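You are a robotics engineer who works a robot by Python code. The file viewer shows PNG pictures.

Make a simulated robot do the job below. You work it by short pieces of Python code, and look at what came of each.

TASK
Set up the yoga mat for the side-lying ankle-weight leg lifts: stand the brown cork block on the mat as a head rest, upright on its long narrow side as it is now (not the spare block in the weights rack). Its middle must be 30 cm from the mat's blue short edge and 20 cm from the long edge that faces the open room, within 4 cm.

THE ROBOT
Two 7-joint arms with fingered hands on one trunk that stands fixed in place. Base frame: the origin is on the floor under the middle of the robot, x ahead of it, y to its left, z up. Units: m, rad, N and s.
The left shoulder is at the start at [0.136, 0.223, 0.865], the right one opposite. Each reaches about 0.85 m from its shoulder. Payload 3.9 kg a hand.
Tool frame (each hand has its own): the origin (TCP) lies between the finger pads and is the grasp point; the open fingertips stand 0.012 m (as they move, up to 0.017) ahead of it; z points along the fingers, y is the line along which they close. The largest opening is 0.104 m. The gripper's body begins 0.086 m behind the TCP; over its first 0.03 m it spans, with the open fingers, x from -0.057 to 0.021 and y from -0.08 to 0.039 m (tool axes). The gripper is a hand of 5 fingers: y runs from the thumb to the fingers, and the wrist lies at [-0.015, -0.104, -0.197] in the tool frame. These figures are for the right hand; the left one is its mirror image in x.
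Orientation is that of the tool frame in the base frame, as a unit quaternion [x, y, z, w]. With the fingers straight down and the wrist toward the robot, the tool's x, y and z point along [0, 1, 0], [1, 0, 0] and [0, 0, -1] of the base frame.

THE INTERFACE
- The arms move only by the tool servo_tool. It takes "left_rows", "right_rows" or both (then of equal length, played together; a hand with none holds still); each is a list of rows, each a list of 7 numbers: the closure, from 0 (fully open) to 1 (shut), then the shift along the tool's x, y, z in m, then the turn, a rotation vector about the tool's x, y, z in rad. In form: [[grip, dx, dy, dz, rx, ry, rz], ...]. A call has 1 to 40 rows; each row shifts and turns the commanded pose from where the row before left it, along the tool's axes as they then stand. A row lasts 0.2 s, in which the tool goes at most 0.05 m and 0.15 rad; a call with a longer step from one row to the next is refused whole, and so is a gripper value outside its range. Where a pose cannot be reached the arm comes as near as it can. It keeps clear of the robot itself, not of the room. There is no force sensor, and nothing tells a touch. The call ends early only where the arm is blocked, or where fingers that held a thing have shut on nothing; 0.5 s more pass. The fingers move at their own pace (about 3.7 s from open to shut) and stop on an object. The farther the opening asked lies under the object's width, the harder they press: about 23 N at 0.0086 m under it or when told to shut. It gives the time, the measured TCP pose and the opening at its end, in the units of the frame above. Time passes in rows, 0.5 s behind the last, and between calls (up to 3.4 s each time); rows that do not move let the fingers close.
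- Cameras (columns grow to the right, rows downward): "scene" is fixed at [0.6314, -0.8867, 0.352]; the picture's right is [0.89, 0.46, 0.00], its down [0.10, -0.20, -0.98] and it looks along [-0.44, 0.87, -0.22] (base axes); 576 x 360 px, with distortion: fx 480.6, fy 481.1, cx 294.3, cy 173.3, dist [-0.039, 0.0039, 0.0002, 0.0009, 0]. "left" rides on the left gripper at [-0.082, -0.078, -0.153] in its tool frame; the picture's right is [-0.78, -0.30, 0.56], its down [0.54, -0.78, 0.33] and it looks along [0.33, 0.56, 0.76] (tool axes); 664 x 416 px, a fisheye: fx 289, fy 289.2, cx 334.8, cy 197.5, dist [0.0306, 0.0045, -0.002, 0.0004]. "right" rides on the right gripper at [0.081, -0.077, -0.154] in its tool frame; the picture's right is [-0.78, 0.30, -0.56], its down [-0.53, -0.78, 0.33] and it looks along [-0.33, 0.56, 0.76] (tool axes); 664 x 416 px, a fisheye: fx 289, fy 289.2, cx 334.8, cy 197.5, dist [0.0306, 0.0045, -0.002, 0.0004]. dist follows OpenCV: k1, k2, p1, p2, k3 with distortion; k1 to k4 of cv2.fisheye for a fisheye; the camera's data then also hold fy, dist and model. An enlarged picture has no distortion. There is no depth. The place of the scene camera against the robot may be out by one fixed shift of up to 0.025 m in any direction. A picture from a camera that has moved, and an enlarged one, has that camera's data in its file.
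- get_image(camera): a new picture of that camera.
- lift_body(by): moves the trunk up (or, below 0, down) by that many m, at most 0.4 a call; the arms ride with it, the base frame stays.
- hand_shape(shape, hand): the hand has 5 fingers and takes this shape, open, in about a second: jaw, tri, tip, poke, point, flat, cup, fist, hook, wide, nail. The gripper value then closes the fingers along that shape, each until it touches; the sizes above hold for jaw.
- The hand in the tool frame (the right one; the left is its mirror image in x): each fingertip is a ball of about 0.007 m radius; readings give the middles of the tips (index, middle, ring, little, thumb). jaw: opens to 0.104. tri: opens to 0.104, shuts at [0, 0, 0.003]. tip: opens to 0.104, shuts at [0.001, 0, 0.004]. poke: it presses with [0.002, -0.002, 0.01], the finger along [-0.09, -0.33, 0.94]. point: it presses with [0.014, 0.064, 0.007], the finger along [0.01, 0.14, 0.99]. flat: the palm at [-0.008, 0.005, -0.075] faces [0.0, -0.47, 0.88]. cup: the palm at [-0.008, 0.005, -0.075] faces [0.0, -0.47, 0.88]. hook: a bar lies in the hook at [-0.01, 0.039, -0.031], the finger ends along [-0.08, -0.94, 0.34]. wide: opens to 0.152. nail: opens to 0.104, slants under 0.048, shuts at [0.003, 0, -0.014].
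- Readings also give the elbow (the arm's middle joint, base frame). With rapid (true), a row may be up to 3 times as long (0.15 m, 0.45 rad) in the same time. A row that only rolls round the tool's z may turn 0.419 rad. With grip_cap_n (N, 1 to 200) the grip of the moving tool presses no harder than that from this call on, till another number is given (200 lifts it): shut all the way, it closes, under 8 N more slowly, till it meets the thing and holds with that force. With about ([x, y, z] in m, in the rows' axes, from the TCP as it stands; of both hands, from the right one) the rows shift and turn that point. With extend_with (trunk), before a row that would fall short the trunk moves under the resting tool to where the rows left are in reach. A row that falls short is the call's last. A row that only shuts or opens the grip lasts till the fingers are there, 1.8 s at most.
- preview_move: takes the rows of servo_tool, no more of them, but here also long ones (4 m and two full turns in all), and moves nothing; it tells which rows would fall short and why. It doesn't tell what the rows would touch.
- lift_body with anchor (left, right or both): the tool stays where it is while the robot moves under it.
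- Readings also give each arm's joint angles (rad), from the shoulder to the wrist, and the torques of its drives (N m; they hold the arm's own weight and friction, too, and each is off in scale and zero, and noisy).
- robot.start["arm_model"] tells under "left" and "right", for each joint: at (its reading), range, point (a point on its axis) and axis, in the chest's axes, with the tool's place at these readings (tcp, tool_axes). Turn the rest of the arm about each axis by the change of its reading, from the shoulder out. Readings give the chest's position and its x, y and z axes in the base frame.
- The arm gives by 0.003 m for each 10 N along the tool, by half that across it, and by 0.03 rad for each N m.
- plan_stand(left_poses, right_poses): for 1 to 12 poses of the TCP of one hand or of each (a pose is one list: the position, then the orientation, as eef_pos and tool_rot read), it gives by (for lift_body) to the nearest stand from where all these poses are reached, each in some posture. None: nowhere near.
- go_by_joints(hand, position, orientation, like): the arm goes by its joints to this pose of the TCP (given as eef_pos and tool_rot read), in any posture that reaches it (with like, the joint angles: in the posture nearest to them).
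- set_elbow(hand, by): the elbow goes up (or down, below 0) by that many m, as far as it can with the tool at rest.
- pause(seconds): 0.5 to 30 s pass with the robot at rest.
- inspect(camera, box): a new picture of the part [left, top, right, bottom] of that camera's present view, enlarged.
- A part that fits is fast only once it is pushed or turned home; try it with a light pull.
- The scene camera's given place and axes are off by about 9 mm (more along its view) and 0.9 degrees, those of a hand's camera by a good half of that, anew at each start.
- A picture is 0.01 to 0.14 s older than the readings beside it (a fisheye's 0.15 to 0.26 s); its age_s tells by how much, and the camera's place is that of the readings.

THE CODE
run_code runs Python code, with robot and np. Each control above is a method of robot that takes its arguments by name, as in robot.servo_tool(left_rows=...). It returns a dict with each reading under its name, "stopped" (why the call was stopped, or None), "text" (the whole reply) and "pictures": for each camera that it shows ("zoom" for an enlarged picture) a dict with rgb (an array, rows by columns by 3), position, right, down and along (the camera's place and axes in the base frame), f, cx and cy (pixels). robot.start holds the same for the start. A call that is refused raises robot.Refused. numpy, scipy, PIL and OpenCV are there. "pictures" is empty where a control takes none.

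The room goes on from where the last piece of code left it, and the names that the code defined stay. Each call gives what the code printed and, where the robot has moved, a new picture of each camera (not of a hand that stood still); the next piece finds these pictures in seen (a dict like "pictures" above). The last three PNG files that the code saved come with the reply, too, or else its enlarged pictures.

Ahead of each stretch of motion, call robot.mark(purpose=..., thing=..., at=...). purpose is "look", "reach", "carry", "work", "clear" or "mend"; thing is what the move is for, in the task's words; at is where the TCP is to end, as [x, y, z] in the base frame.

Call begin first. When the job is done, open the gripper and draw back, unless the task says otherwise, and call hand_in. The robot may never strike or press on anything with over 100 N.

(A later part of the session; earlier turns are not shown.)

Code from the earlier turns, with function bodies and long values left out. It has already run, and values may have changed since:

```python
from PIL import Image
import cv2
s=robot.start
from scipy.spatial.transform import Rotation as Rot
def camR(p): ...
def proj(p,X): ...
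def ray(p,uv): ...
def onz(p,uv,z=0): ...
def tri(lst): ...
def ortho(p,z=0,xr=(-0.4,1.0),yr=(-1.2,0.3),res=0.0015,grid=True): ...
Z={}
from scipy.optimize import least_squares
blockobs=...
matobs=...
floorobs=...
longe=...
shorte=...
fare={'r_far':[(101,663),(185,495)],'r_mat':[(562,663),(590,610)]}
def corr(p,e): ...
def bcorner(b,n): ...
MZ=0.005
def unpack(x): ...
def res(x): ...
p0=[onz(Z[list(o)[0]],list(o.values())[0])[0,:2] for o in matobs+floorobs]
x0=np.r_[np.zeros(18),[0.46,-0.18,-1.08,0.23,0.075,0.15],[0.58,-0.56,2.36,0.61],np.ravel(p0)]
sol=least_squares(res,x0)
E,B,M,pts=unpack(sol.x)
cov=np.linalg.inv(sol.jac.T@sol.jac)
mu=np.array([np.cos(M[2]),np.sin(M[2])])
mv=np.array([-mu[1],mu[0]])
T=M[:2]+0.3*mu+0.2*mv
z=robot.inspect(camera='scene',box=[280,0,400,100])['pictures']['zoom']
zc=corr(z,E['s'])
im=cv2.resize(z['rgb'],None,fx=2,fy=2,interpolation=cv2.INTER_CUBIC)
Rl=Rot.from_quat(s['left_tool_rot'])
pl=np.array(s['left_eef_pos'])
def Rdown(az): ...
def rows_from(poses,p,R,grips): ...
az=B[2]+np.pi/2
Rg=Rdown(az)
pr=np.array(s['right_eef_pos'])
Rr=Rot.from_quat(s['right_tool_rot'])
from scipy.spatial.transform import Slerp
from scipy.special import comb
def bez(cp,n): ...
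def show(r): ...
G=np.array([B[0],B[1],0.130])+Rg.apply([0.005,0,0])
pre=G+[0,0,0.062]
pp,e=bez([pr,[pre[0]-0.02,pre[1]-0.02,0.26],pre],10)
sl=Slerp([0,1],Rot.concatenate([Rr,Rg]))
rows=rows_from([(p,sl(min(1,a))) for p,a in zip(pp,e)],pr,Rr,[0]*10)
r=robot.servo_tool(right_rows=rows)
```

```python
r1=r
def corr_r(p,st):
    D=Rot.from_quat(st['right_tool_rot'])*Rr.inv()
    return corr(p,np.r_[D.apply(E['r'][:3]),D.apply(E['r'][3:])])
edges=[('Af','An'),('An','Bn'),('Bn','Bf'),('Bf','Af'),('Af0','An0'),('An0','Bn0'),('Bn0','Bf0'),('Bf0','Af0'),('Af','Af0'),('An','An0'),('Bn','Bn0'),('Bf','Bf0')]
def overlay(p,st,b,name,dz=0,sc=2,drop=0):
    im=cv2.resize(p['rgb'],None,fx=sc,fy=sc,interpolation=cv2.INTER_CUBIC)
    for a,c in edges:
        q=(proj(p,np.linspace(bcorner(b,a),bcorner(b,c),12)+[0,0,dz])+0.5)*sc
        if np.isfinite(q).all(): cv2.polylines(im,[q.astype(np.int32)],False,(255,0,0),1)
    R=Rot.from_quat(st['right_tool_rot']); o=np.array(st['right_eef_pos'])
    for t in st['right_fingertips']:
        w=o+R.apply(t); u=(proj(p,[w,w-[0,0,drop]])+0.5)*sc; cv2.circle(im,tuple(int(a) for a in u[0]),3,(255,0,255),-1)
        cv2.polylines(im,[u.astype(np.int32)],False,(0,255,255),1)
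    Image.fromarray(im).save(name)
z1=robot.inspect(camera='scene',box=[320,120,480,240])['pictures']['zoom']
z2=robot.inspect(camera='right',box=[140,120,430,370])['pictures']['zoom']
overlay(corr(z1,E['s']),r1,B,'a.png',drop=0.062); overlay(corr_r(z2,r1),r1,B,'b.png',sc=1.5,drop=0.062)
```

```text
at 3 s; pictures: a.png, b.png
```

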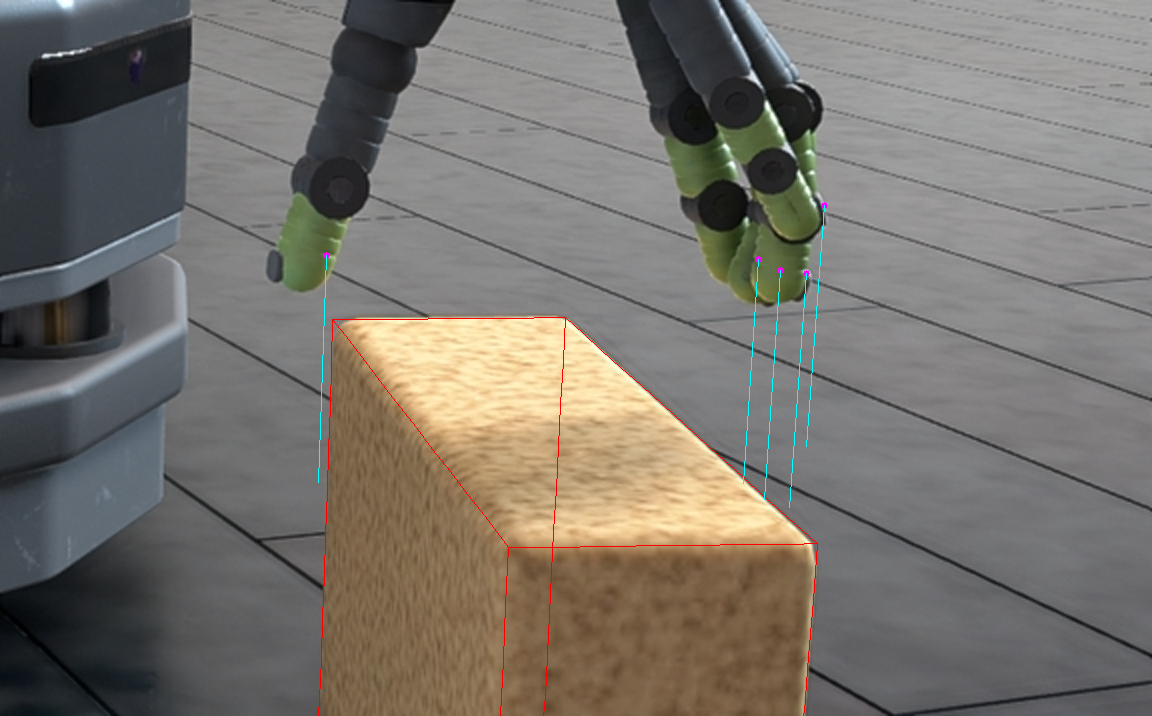

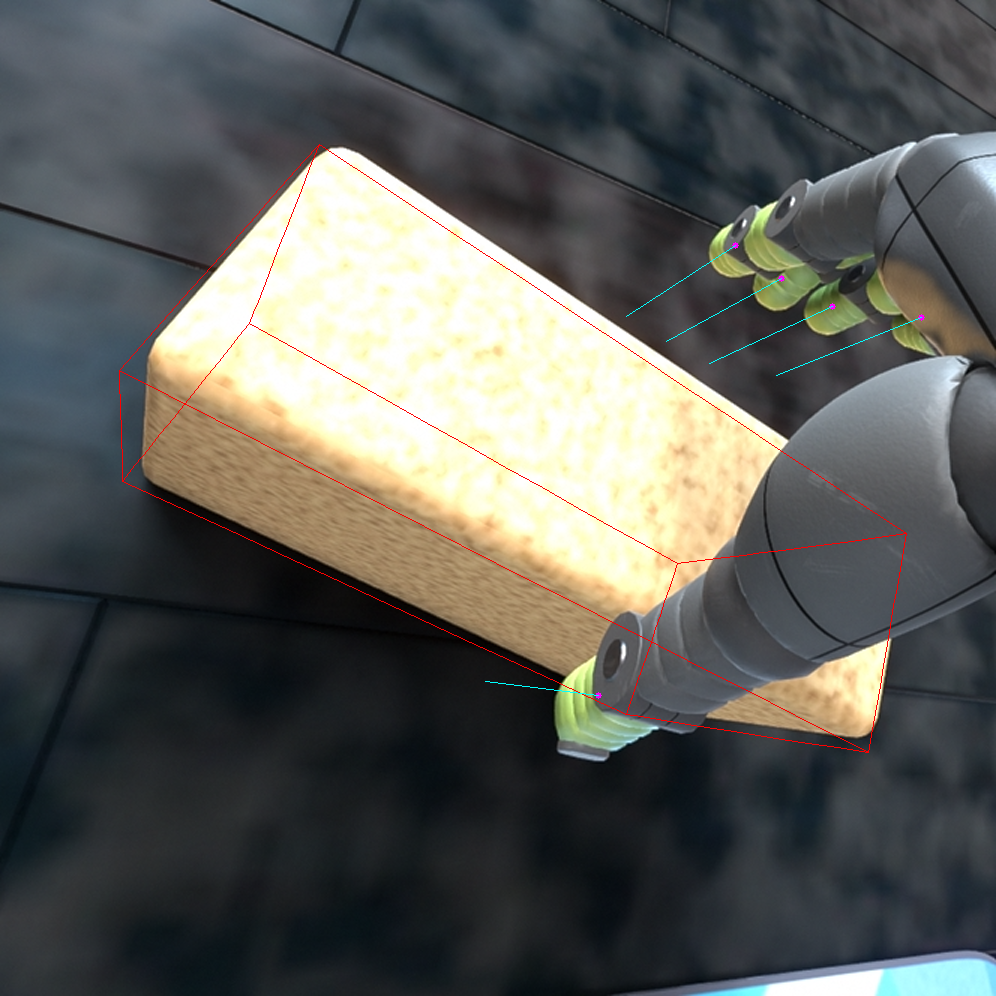

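```python
R1=Rot.from_quat(r1['right_tool_rot']); o1=np.array(r1['right_eef_pos']); tips1=o1+R1.apply(r1['right_fingertips']); tipsl=pl+Rl.apply(s['left_fingertips'])
def res2(x):
    r=list(res(x[:-6])); E_,b,m,pts=unpack(x[:-6]); ex=x[-6:]
    D=R1*Rr.inv(); c2=corr(z2,np.r_[D.apply(E_['r'][:3]),D.apply(E_['r'][3:])]); c2w=corr(c2,ex); c1=corr(z1,E_['s']); c0=corr(z,E_['s'])
    for i,uv in {4:(304,268),0:(724,258),2:(783,277),3:(797,215)}.items(): r+=list((proj(c1,tips1[i])[0]-np.array(uv)/2)/3)
    for i,uv in {4:(583,715),0:(732,254),1:(778,288),2:(828,312)}.items(): r+=list((proj(c2,tips1[i])[0]-np.array(uv)/1.5)/5)
    for i,uv in {4:(347,578),0:(750,590)}.items(): r+=list((proj(c0,tipsl[i])[0]-np.array(uv)/2)/3)
    for n,uv in {'Af':(333,138),'An':(146,352),'An0':(142,478),'Bn':(872,740)}.items(): r+=list((proj(c2w,bcorner(b,n))[0]-np.array(uv)/1.5)/3)
    for i,uv in {0:(104,600),2:(338,53)}.items(): r+=list((proj(c2w,[*pts[len(matobs)+i],0])[0]-np.array(uv)/1.5)/1.2)
    r+=list(ex[:3]/0.001)+list(ex[3:]/0.003)
    return np.array(r)
sol2=least_squares(res2,np.r_[sol.x,np.zeros(6)]); E,B,M,pts=unpack(sol2.x[:-6])
print(E,B,M,np.sqrt(np.mean(sol2.fun**2)),np.abs(sol2.fun).max())
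mu=np.array([np.cos(M[2]),np.sin(M[2])]); mv=np.array([-mu[1],mu[0]])
T=M[:2]+0.3*mu+0.2*mv; print('target',T,np.degrees(B[2]),np.degrees(M[2]))
print('block top centre in tool',R1.inv().apply(np.array([B[0],B[1],B[5]])-o1))
```

```text
{'r': array([ 0.0009, -0.002 , -0.0034, -0.0084,  0.0061,  0.0028]), 'l': array([ 0.0038,  0.007 ,  0.0066,  0.0043, -0.0003, -0.001 ]), 's': array([ 0.0078, -0.0228, -0.    , -0.0088, -0.0065, -0.0118])} [ 0.4542 -0.1783 -1.0633  0.2242  0.0713  0.1501] [ 0.5858 -0.5512  2.3577  0.6069] 0.5812856323196792 1.7452237587763006
target [ 0.2322 -0.481 ] -60.92325677253739 135.08817692123137
block top centre in tool [-0.0045  0.0058  0.0432]
at 3 s; pictures: none, as the robot has not moved
```

```python
Gn=np.array([B[0],B[1],0.129])+Rg.apply([0.005,0,0])
pp,e=bez([pre,[Gn[0],Gn[1],0.18],Gn],5)
rows=rows_from([(p,Rg) for p in pp],pre,Rg,[0]*5)+[[1,0,0,0,0,0,0]]
robot.mark(purpose='reach',thing='brown cork block',at=Gn.tolist())
r2=robot.servo_tool(right_rows=rows); show(r2); print(Gn)
z3=robot.inspect(camera='scene',box=[300,130,500,325])['pictures']['zoom']
z4=robot.inspect(camera='right',box=[140,120,430,400])['pictures']['zoom']
overlay(corr(z3,E['s']),r2,B,'a.png'); overlay(corr_r(z4,r2),r2,B,'b.png',sc=1.5)
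```

```text
stopped None
time_s 6.5
right_eef_pos [0.4533, -0.1737, 0.1309]
right_tool_rot [0.502, 0.865, -0.002, 0.0]
right_finger_gap 0.0687
right_fingertips [[0.0056, 0.0416, 0.0044], [-0.0107, 0.0427, 0.0041], [-0.0278, 0.0431, 0.0009], [-0.0427, 0.0448, -0.0129], [0.0009, -0.0416, 0.003]]
right_joint angles [0.599, 0.367, -0.869, 0.908, 0.515, -0.131, -0.031]
right_joint torques [8.49, 3.7, 2.09, 4.15, 0.09, 1.1, 0.15]
right_elbow [0.1903, -0.3263, 0.556]
left_eef_pos [0.2992, -0.0471, 0.3141]
chest position [0.1017, -0.0013, 0.8815]
[ 0.4517 -0.174   0.129 ]
at 6 s; pictures: scene, right, a.png, b.png
```

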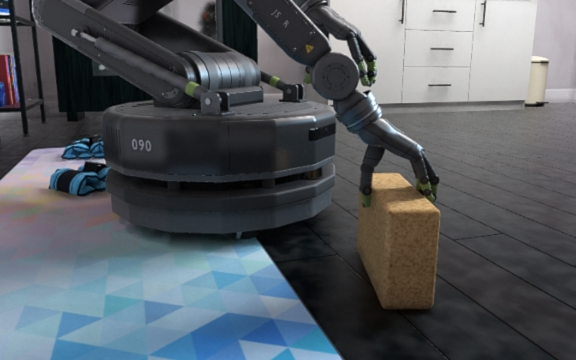

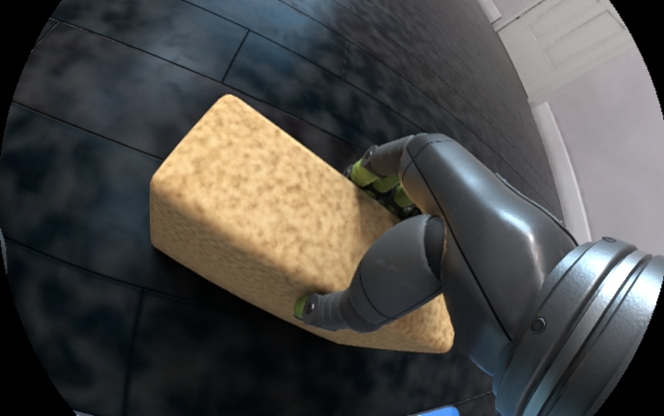

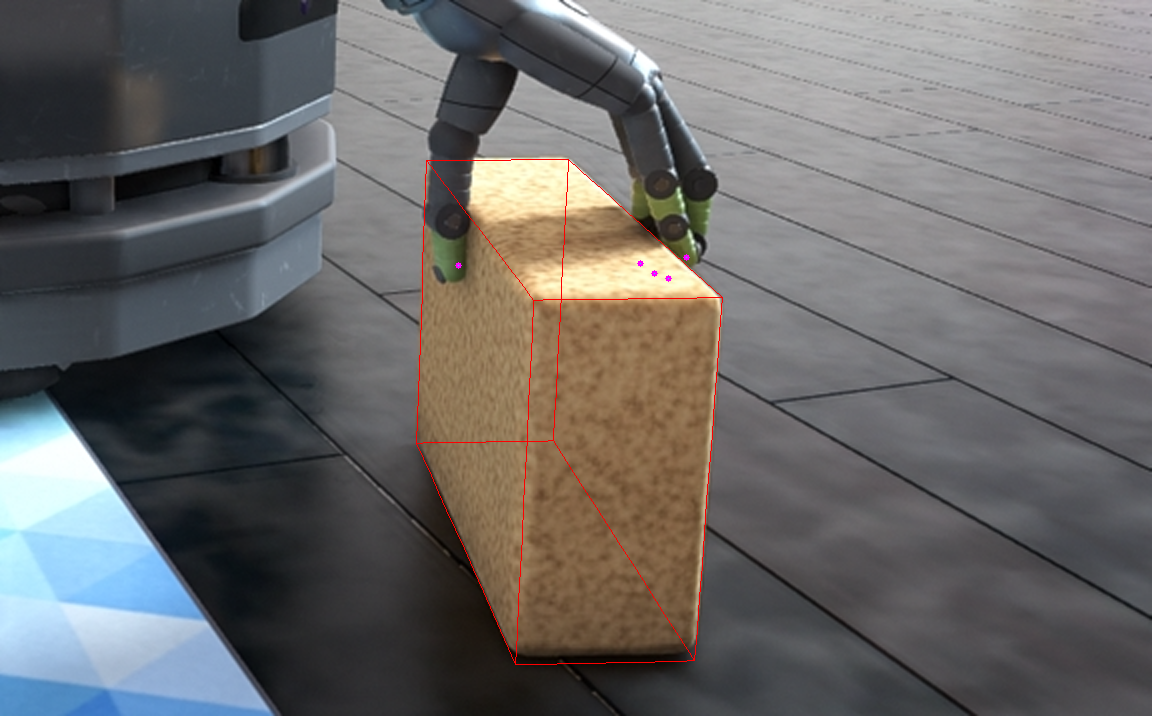

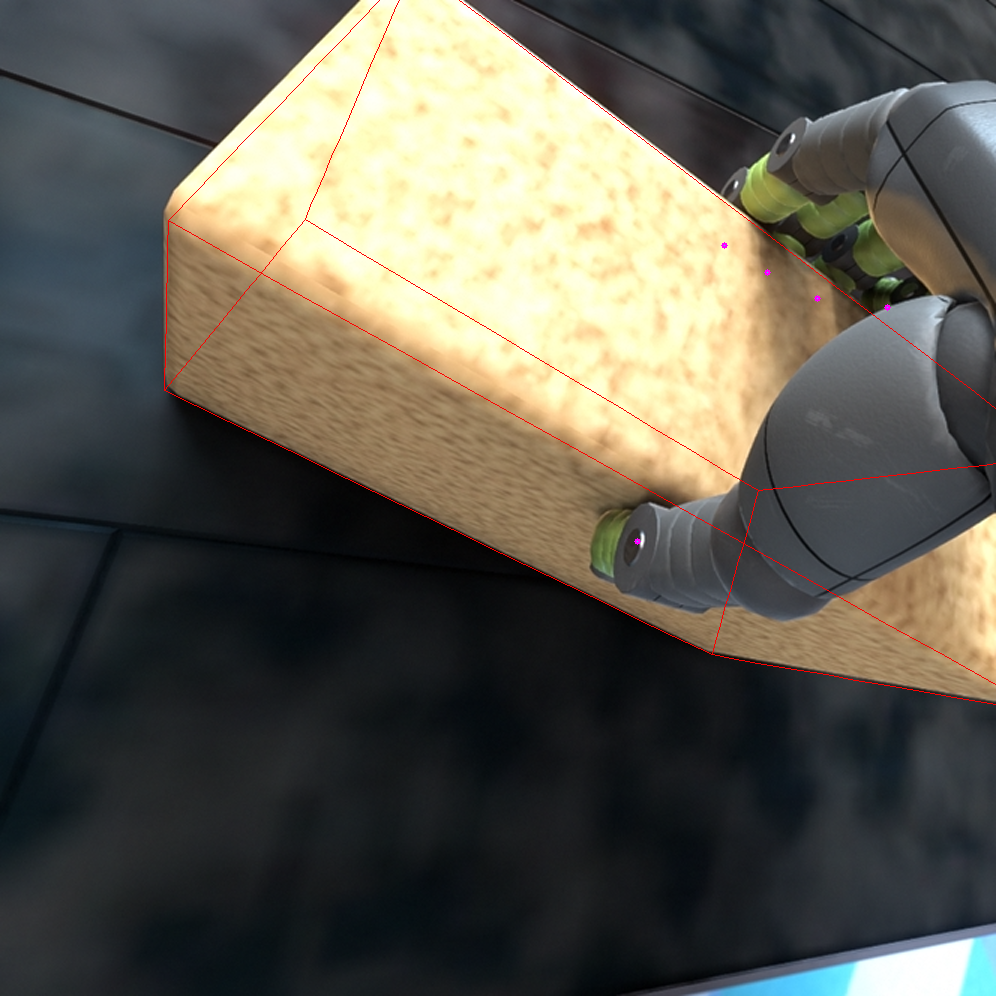

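```python
Pp=np.array([T[0],T[1],Gn[2]+0.005])+Rg.apply([0.005,0,0])
up=Gn+[0,0,0.04]
pp,e=bez([Gn,up],4)
robot.mark(purpose='carry',thing='brown cork block',at=Pp.tolist())
r3=robot.servo_tool(right_rows=rows_from([(p,Rg) for p in pp],Gn,Rg,[1]*4)); show(r3)
z5=robot.inspect(camera='scene',box=[300,130,500,325])['pictures']['zoom']
z6=robot.inspect(camera='right',box=[140,120,430,400])['pictures']['zoom']
dz=r3['right_eef_pos'][2]-r2['right_eef_pos'][2]
overlay(corr(z5,E['s']),r3,B,'a.png',dz=dz); overlay(corr_r(z6,r3),r3,B,'b.png',sc=1.5,dz=dz)
```

```text
stopped None
time_s 7.6
right_eef_pos [0.4497, -0.1734, 0.171]
right_tool_rot [0.504, 0.864, 0.0, -0.001]
right_finger_gap 0.067
right_fingertips [[0.0049, 0.0432, 0.0043], [-0.0107, 0.0427, 0.0041], [-0.027, 0.0425, 0.0], [-0.0429, 0.0437, -0.013], [0.0009, -0.0416, 0.003]]
right_joint angles [0.489, 0.421, -0.719, 1.173, 0.408, -0.302, -0.003]
right_joint torques [11.55, 3.78, 2.48, 6.1, 0.13, 2.2, 0.04]
right_elbow [0.1594, -0.3439, 0.5608]
left_eef_pos [0.2993, -0.0467, 0.3141]
chest position [0.102, -0.0016, 0.8815]
at 8 s; pictures: scene, right, a.png, b.png
```

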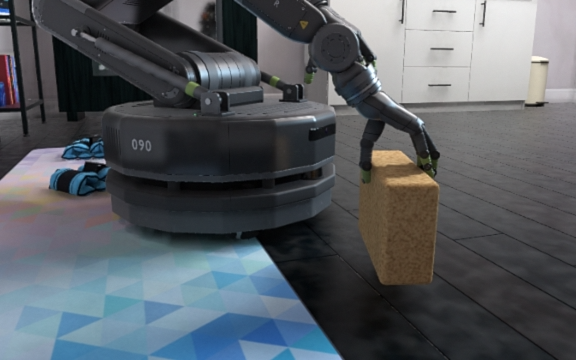

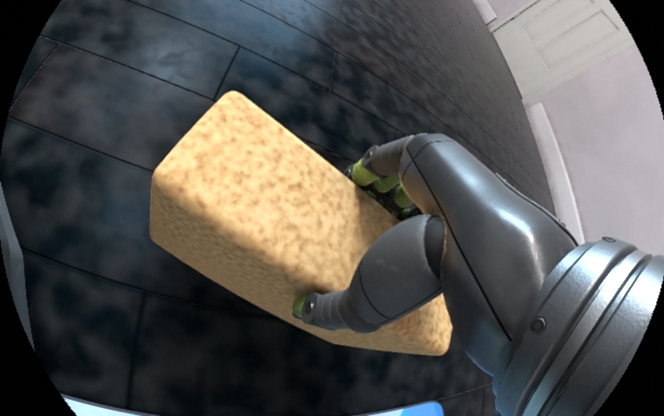

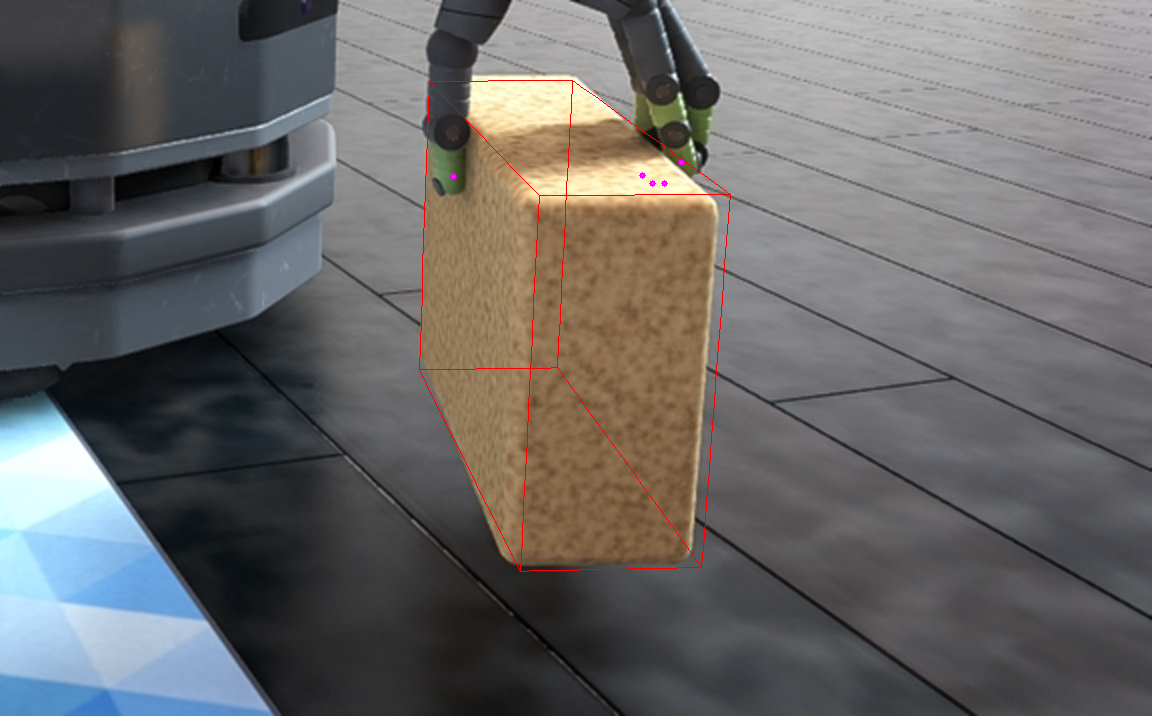

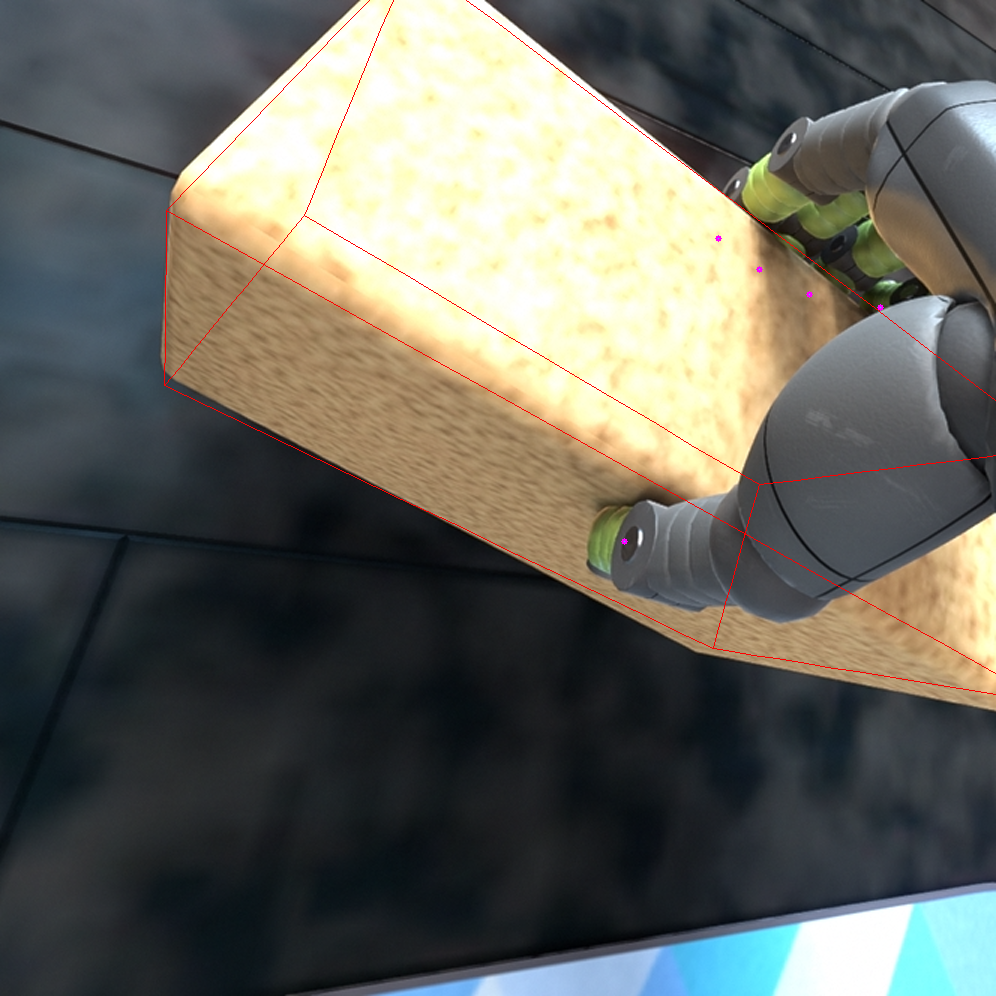

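```python
ab=Pp+[0,0,0.018]
pp,e=bez([up,up+(ab-up)*0.3+[0,0,0.02],[ab[0]+0.005,ab[1]+0.005,0.195],ab],16)
rows=rows_from([(p,Rg) for p in pp],up,Rg,[1]*16)
pv=robot.preview_move(right_rows=rows+[[1,0,0,0.024,0,0,0]]); print(pv['text'])
if 'every row is in reach' in pv['text']:
    r4=robot.servo_tool(right_rows=rows); show(r4); print(ab)
    z7=robot.inspect(camera='scene',box=[0,130,300,360])['pictures']['zoom']
    z8=robot.inspect(camera='right',box=[140,120,430,400])['pictures']['zoom']
    B2=B.copy(); B2[:2]=T
    dz=r4['right_eef_pos'][2]-r2['right_eef_pos'][2]
    overlay(corr(z7,E['s']),r4,B2,'a.png',dz=dz); overlay(corr_r(z8,r4),r4,B2,'b.png',sc=1.5,dz=dz)
```

```text
every row is in reach
right fingertips at the last pose, as now bent (base frame): [[0.264, -0.451, 0.125], [0.272, -0.465, 0.125], [0.279, -0.479, 0.129], [0.288, -0.492, 0.142], [0.192, -0.496, 0.126]]
stopped None
time_s 11.1
right_eef_pos [0.2286, -0.475, 0.1542]
right_tool_rot [0.504, 0.864, 0.001, -0.001]
right_finger_gap 0.0665
right_fingertips [[0.0055, 0.042, 0.0042], [-0.0107, 0.0427, 0.0041], [-0.028, 0.0424, 0.0002], [-0.0429, 0.0435, -0.0132], [0.0003, -0.0427, 0.0034]]
right_joint angles [0.318, 0.887, -1.157, 0.742, 0.487, 0.653, 0.37]
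right_joint torques [0.11, 17.16, 1.63, -0.13, 0.22, 1.84, -0.02]
right_elbow [0.1108, -0.4646, 0.6464]
left_eef_pos [0.2992, -0.0467, 0.314]
chest position [0.1009, -0.0018, 0.8818]
[ 0.2297 -0.4767  0.152 ]
at 11 s; pictures: scene, right, a.png, b.png
```

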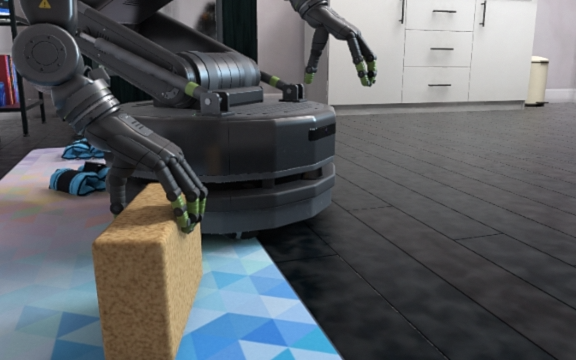

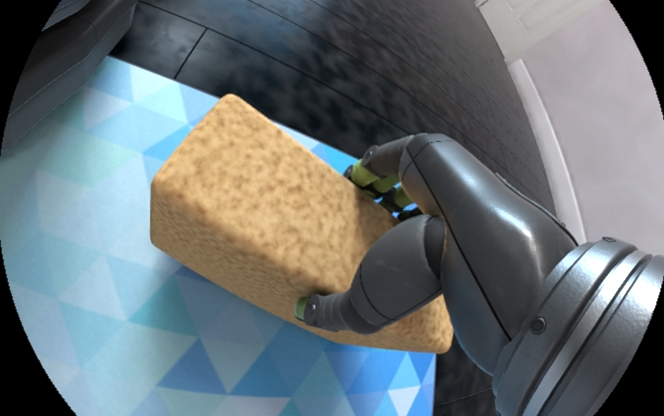

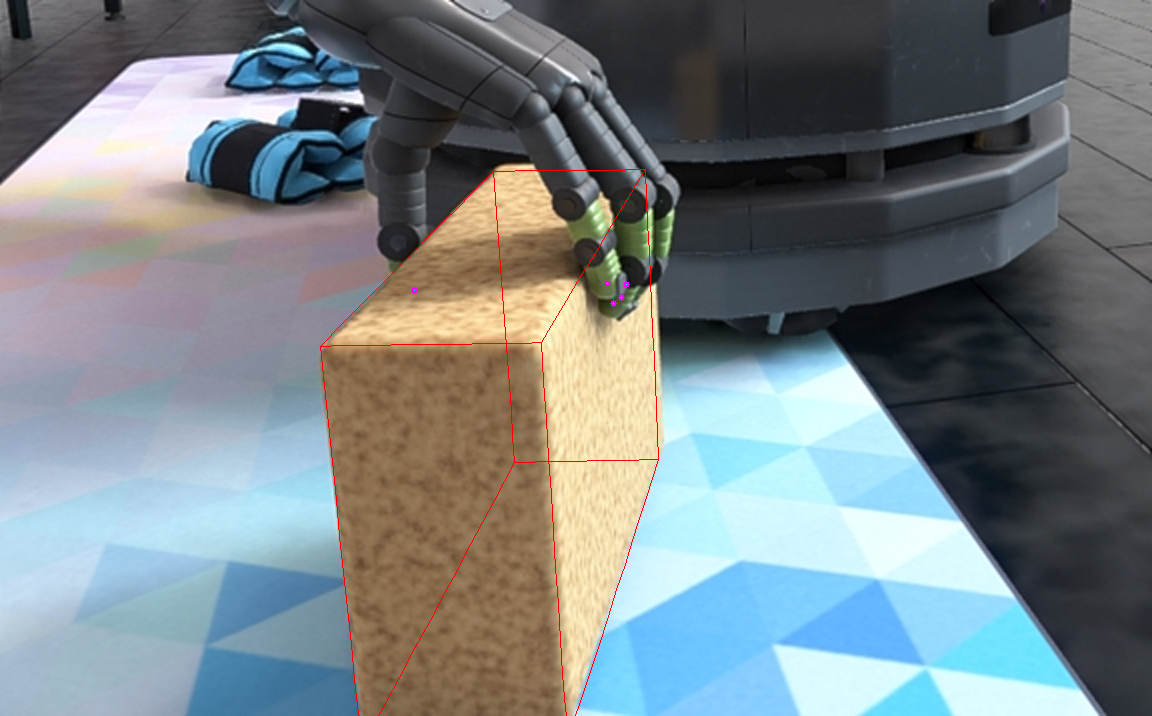

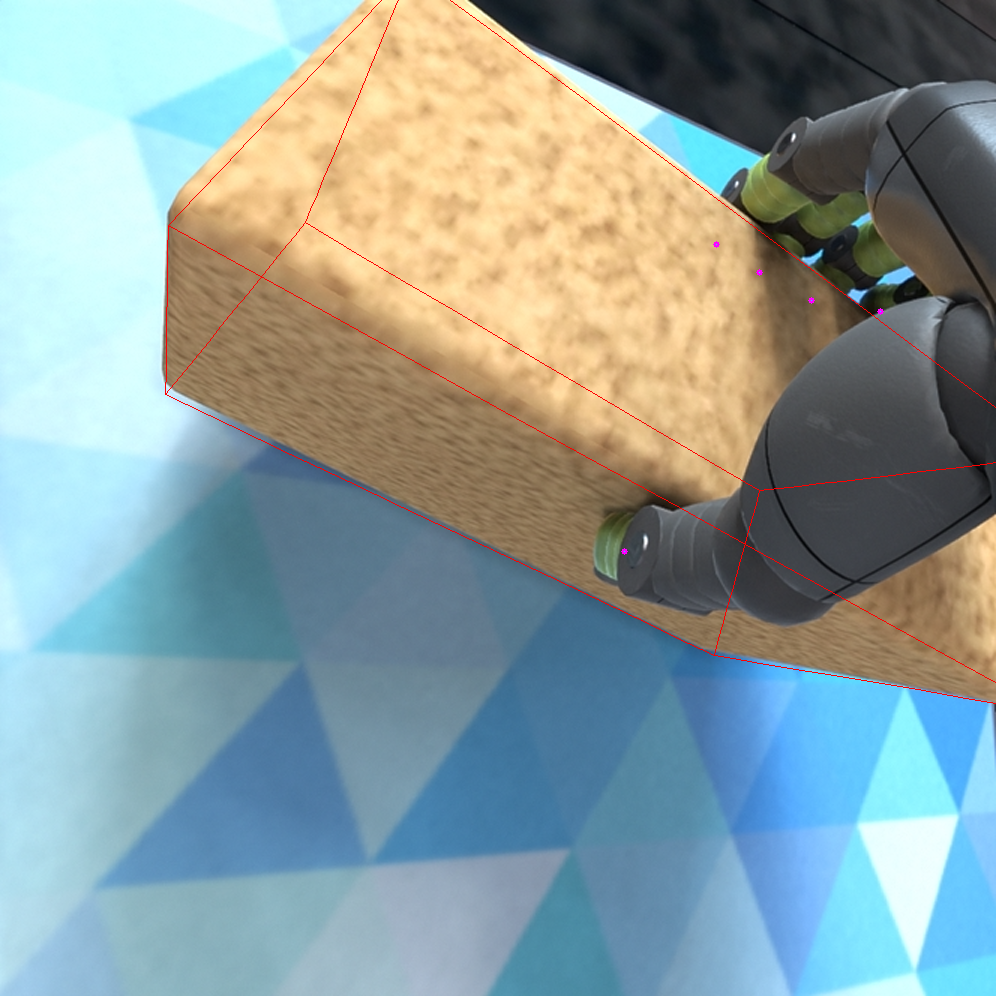

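```python
dn=ab-[0,0,0.0195]
pp,e=bez([ab,dn],4)
r5=robot.servo_tool(right_rows=rows_from([(p,Rg) for p in pp],ab,Rg,[1]*4)); show(r5); print(dn)
z9=robot.inspect(camera='scene',box=[0,130,300,360])['pictures']['zoom']
z10=robot.inspect(camera='right',box=[140,120,430,400])['pictures']['zoom']
overlay(corr(z9,E['s']),r5,B2,'a.png',dz=0.005); overlay(corr_r(z10,r5),r5,B2,'b.png',sc=1.5,dz=0.005)
```

```text
stopped None
time_s 12.2
right_eef_pos [0.2281, -0.4742, 0.1348]
right_tool_rot [0.504, 0.864, 0.0, -0.001]
right_finger_gap 0.0663
right_fingertips [[0.0055, 0.042, 0.0042], [-0.0107, 0.0427, 0.0041], [-0.0281, 0.0422, -0.0004], [-0.0429, 0.0435, -0.0132], [0.0013, -0.0437, 0.003]]
right_joint angles [0.374, 0.778, -1.199, 0.538, 0.44, 0.735, 0.424]
right_joint torques [1.06, 17.23, 1.67, -1.38, 0.44, 1.01, -0.08]
right_elbow [0.121, -0.44, 0.6172]
left_eef_pos [0.2992, -0.0465, 0.3142]
chest position [0.1015, -0.0028, 0.8838]
[ 0.2297 -0.4767  0.1325]
at 12 s; pictures: scene, right, a.png, b.png
```

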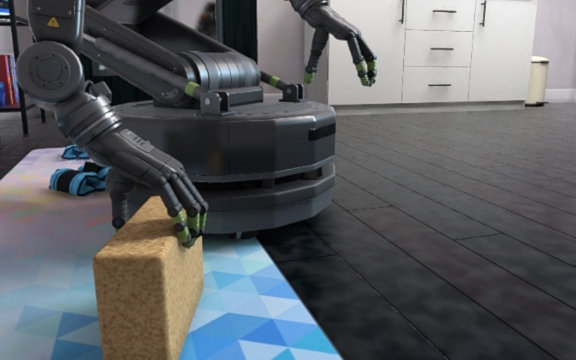

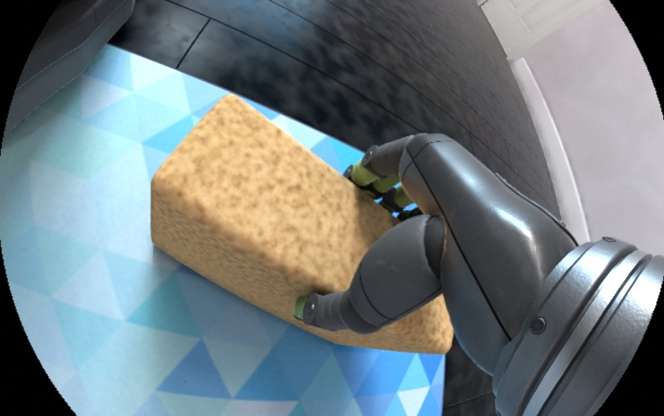

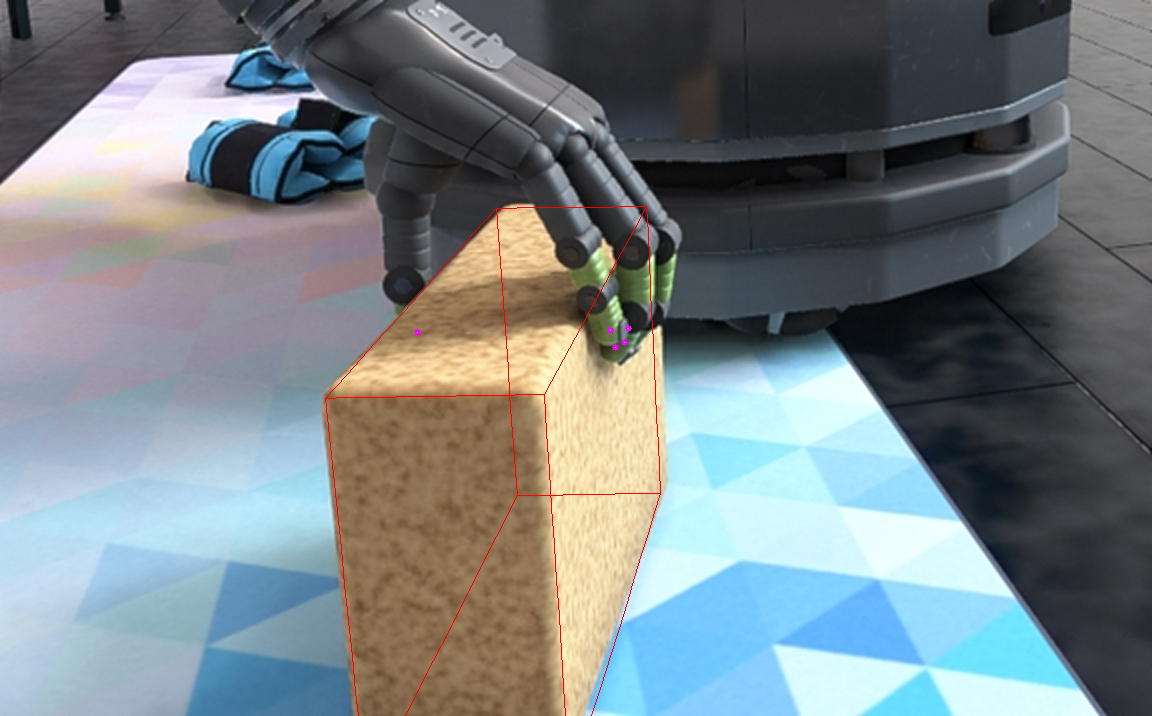

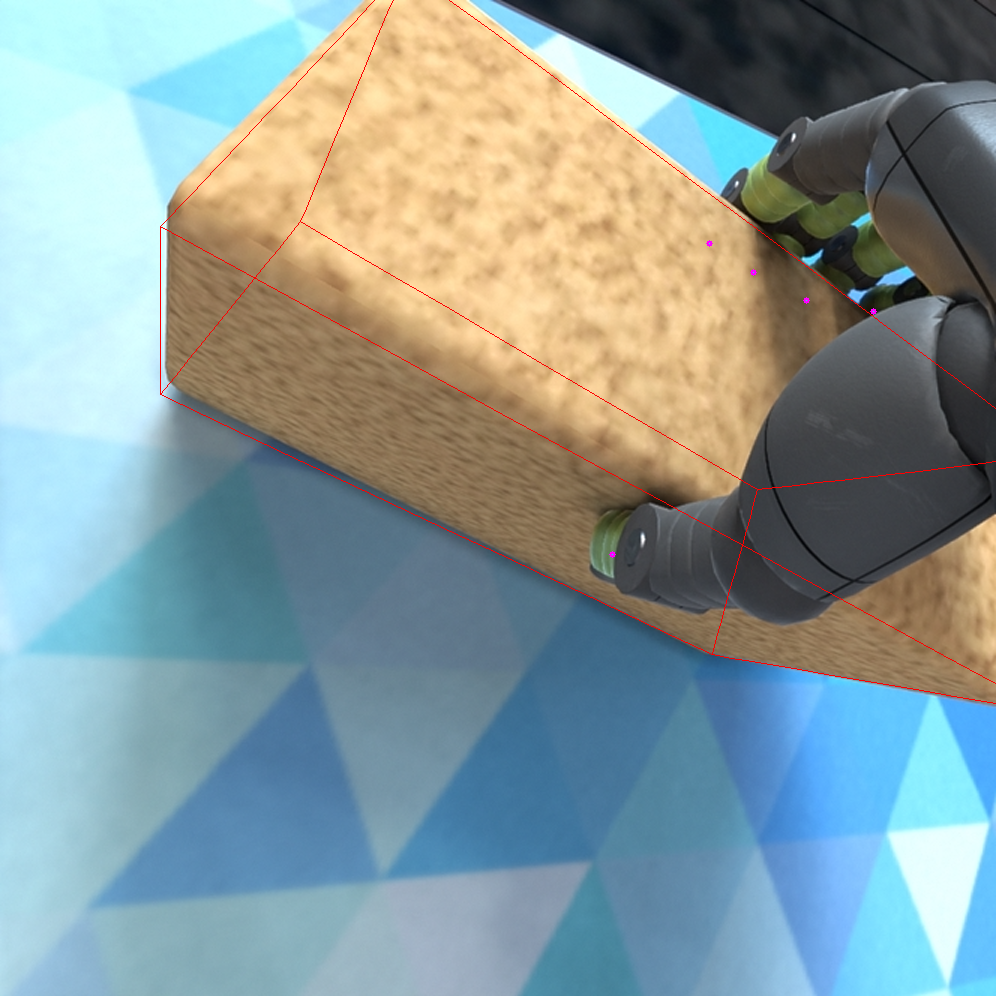

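```python
end=dn+[0,0.025,0.16]
robot.mark(purpose='clear',thing='brown cork block',at=end.tolist())
pp,e=bez([dn,dn+[0,0,0.07],dn+[0,0,0.12],end],8)
rows=[[0,0,0,0,0,0,0]]+rows_from([(p,Rg) for p in pp],dn,Rg,[0]*8)
r6=robot.servo_tool(right_rows=rows); show(r6)
z11=robot.inspect(camera='scene',box=[0,150,340,360])['pictures']['zoom']
z12=robot.inspect(camera='right',box=[90,90,460,416])['pictures']['zoom']
overlay(corr(z11,E['s']),r6,B2,'a.png',dz=0.005); overlay(corr_r(z12,r6),r6,B2,'b.png',sc=1.5,dz=0.005)
Image.fromarray(z12['rgb']).resize((1328,1328),Image.LANCZOS).save('c.png')
```

```text
stopped None
time_s 15.6
right_eef_pos [0.2269, -0.4514, 0.2904]
right_tool_rot [0.504, 0.864, -0.001, 0.0]
right_finger_gap 0.0985
right_fingertips [[0.0058, 0.0562, 0.0044], [-0.0099, 0.0594, 0.0037], [-0.0281, 0.0587, -0.0003], [-0.043, 0.0565, -0.0191], [-0.0003, -0.0584, 0.0025]]
right_joint angles [-0.159, 1.354, -0.799, 1.562, 1.026, 0.436, -0.129]
right_joint torques [-0.48, 13.91, 1.2, 1.01, -0.08, 1.23, 0.03]
right_elbow [0.1006, -0.5396, 0.7903]
left_eef_pos [0.2991, -0.0466, 0.3141]
chest position [0.1012, -0.003, 0.8843]
at 16 s; pictures: scene, right, a.png, b.png, c.png
```

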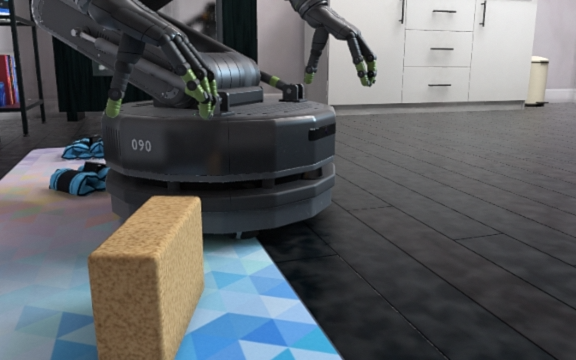

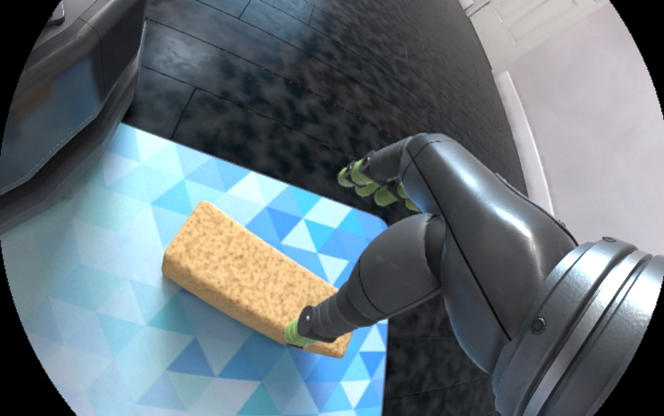

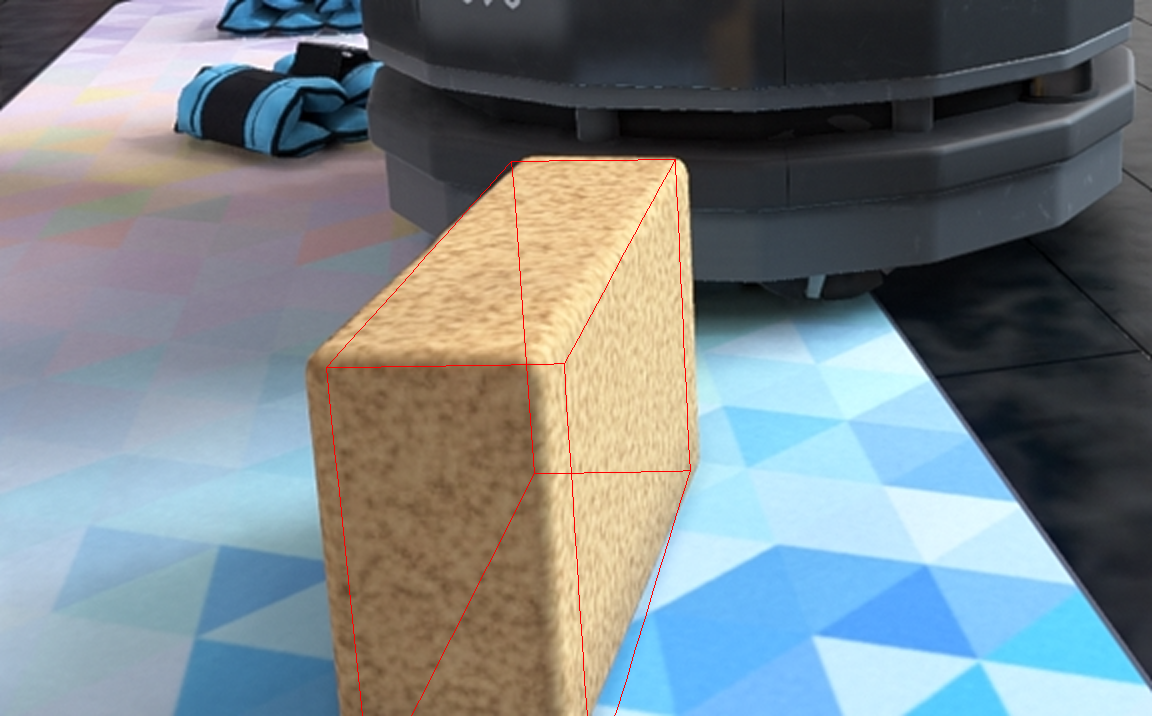

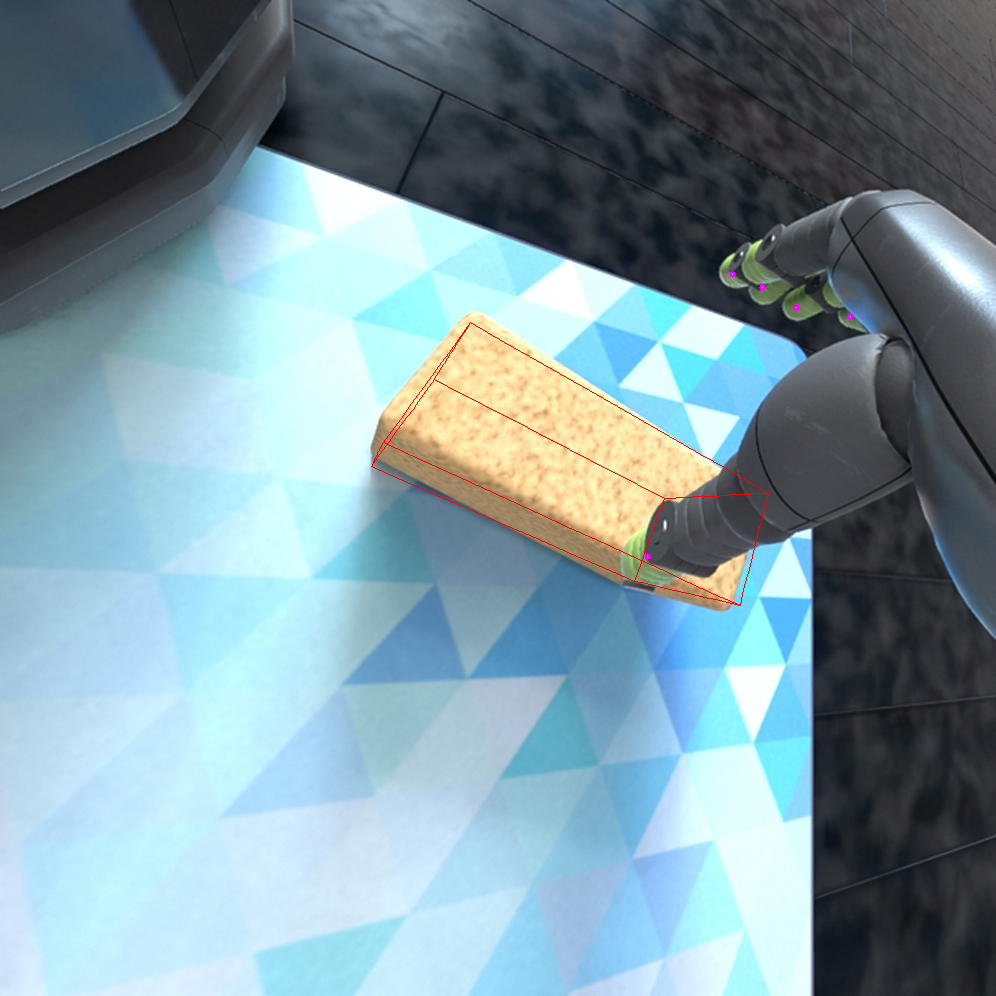

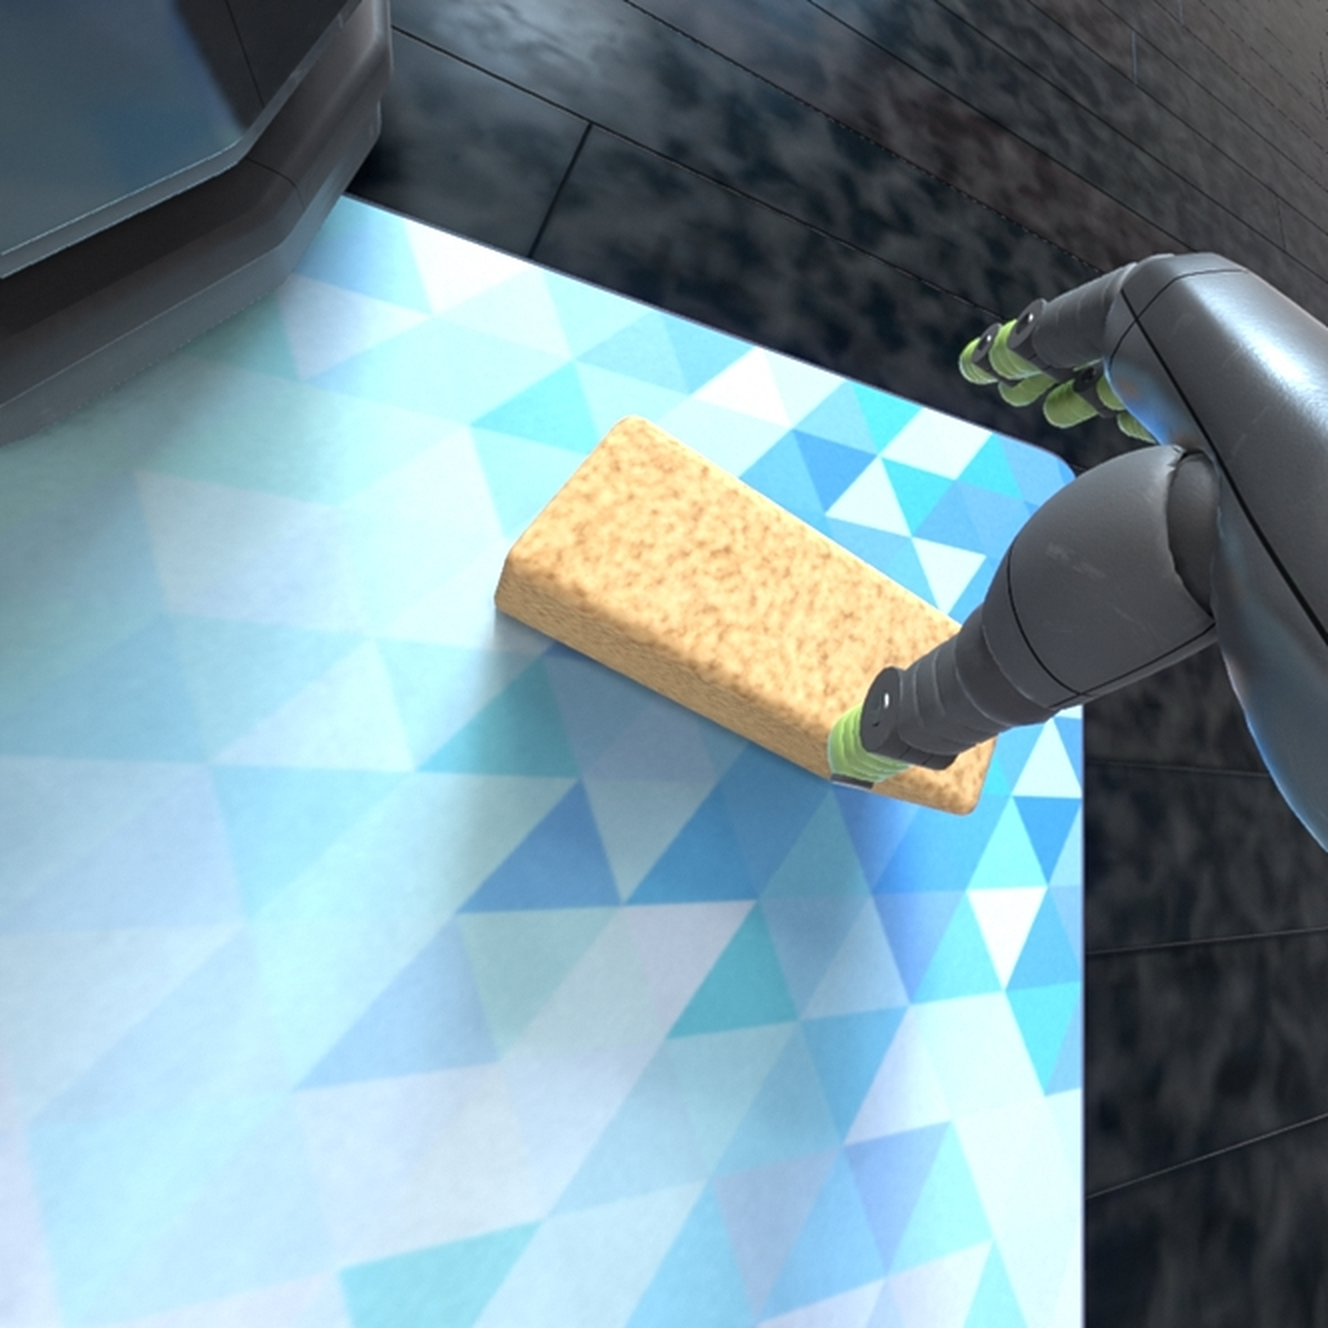

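```python
c=corr_r(z12,r6); cs=corr(z11,E['s'])
ob={'Af':(630,410),'An':(507,556),'An0':(493,606),'Bn':(975,820)}
os_={'An':(522,157),'Af':(687,156),'Bn':(305,364),'Bf':(541,368),'Af0':(700,468)}
def f(x):
    b=np.r_[x,B[3:]]
    return np.r_[np.ravel([proj(c,bcorner(b,n)+[0,0,MZ])[0]-np.array(u)/2 for n,u in ob.items()]),np.ravel([proj(cs,bcorner(b,n)+[0,0,MZ])[0]-np.array(u)/2 for n,u in os_.items()])]
so=least_squares(f,B2[:3]); ctr=so.x[:2]; print(ctr,np.degrees(so.x[2]),np.abs(so.fun).max())
def dl(a,b,p): d=(b-a)/np.linalg.norm(b-a); return abs(d[0]*(p-a)[1]-d[1]*(p-a)[0])
L=onz(c,np.array([(345,196),(1030,445)])/2,MZ)[:,:2]; S=onz(c,np.array([(1082,720),(1083,1320)])/2,MZ)[:,:2]
print('this picture: short',dl(*S,ctr),'long',dl(*L,ctr)); print('earlier fit: short',(ctr-M[:2])@mu,'long',(ctr-M[:2])@mv)
```

```text
[ 0.2301 -0.4783] -64.45603997130048 4.863104294834841
this picture: short 0.3098909065162877 long 0.2062018811664334
earlier fit: short 0.30342523778835134 long 0.19953366383876264
at 16 s; pictures: none, as the robot has not moved
```

Request:
hand_in()

```text
Handed in.
```

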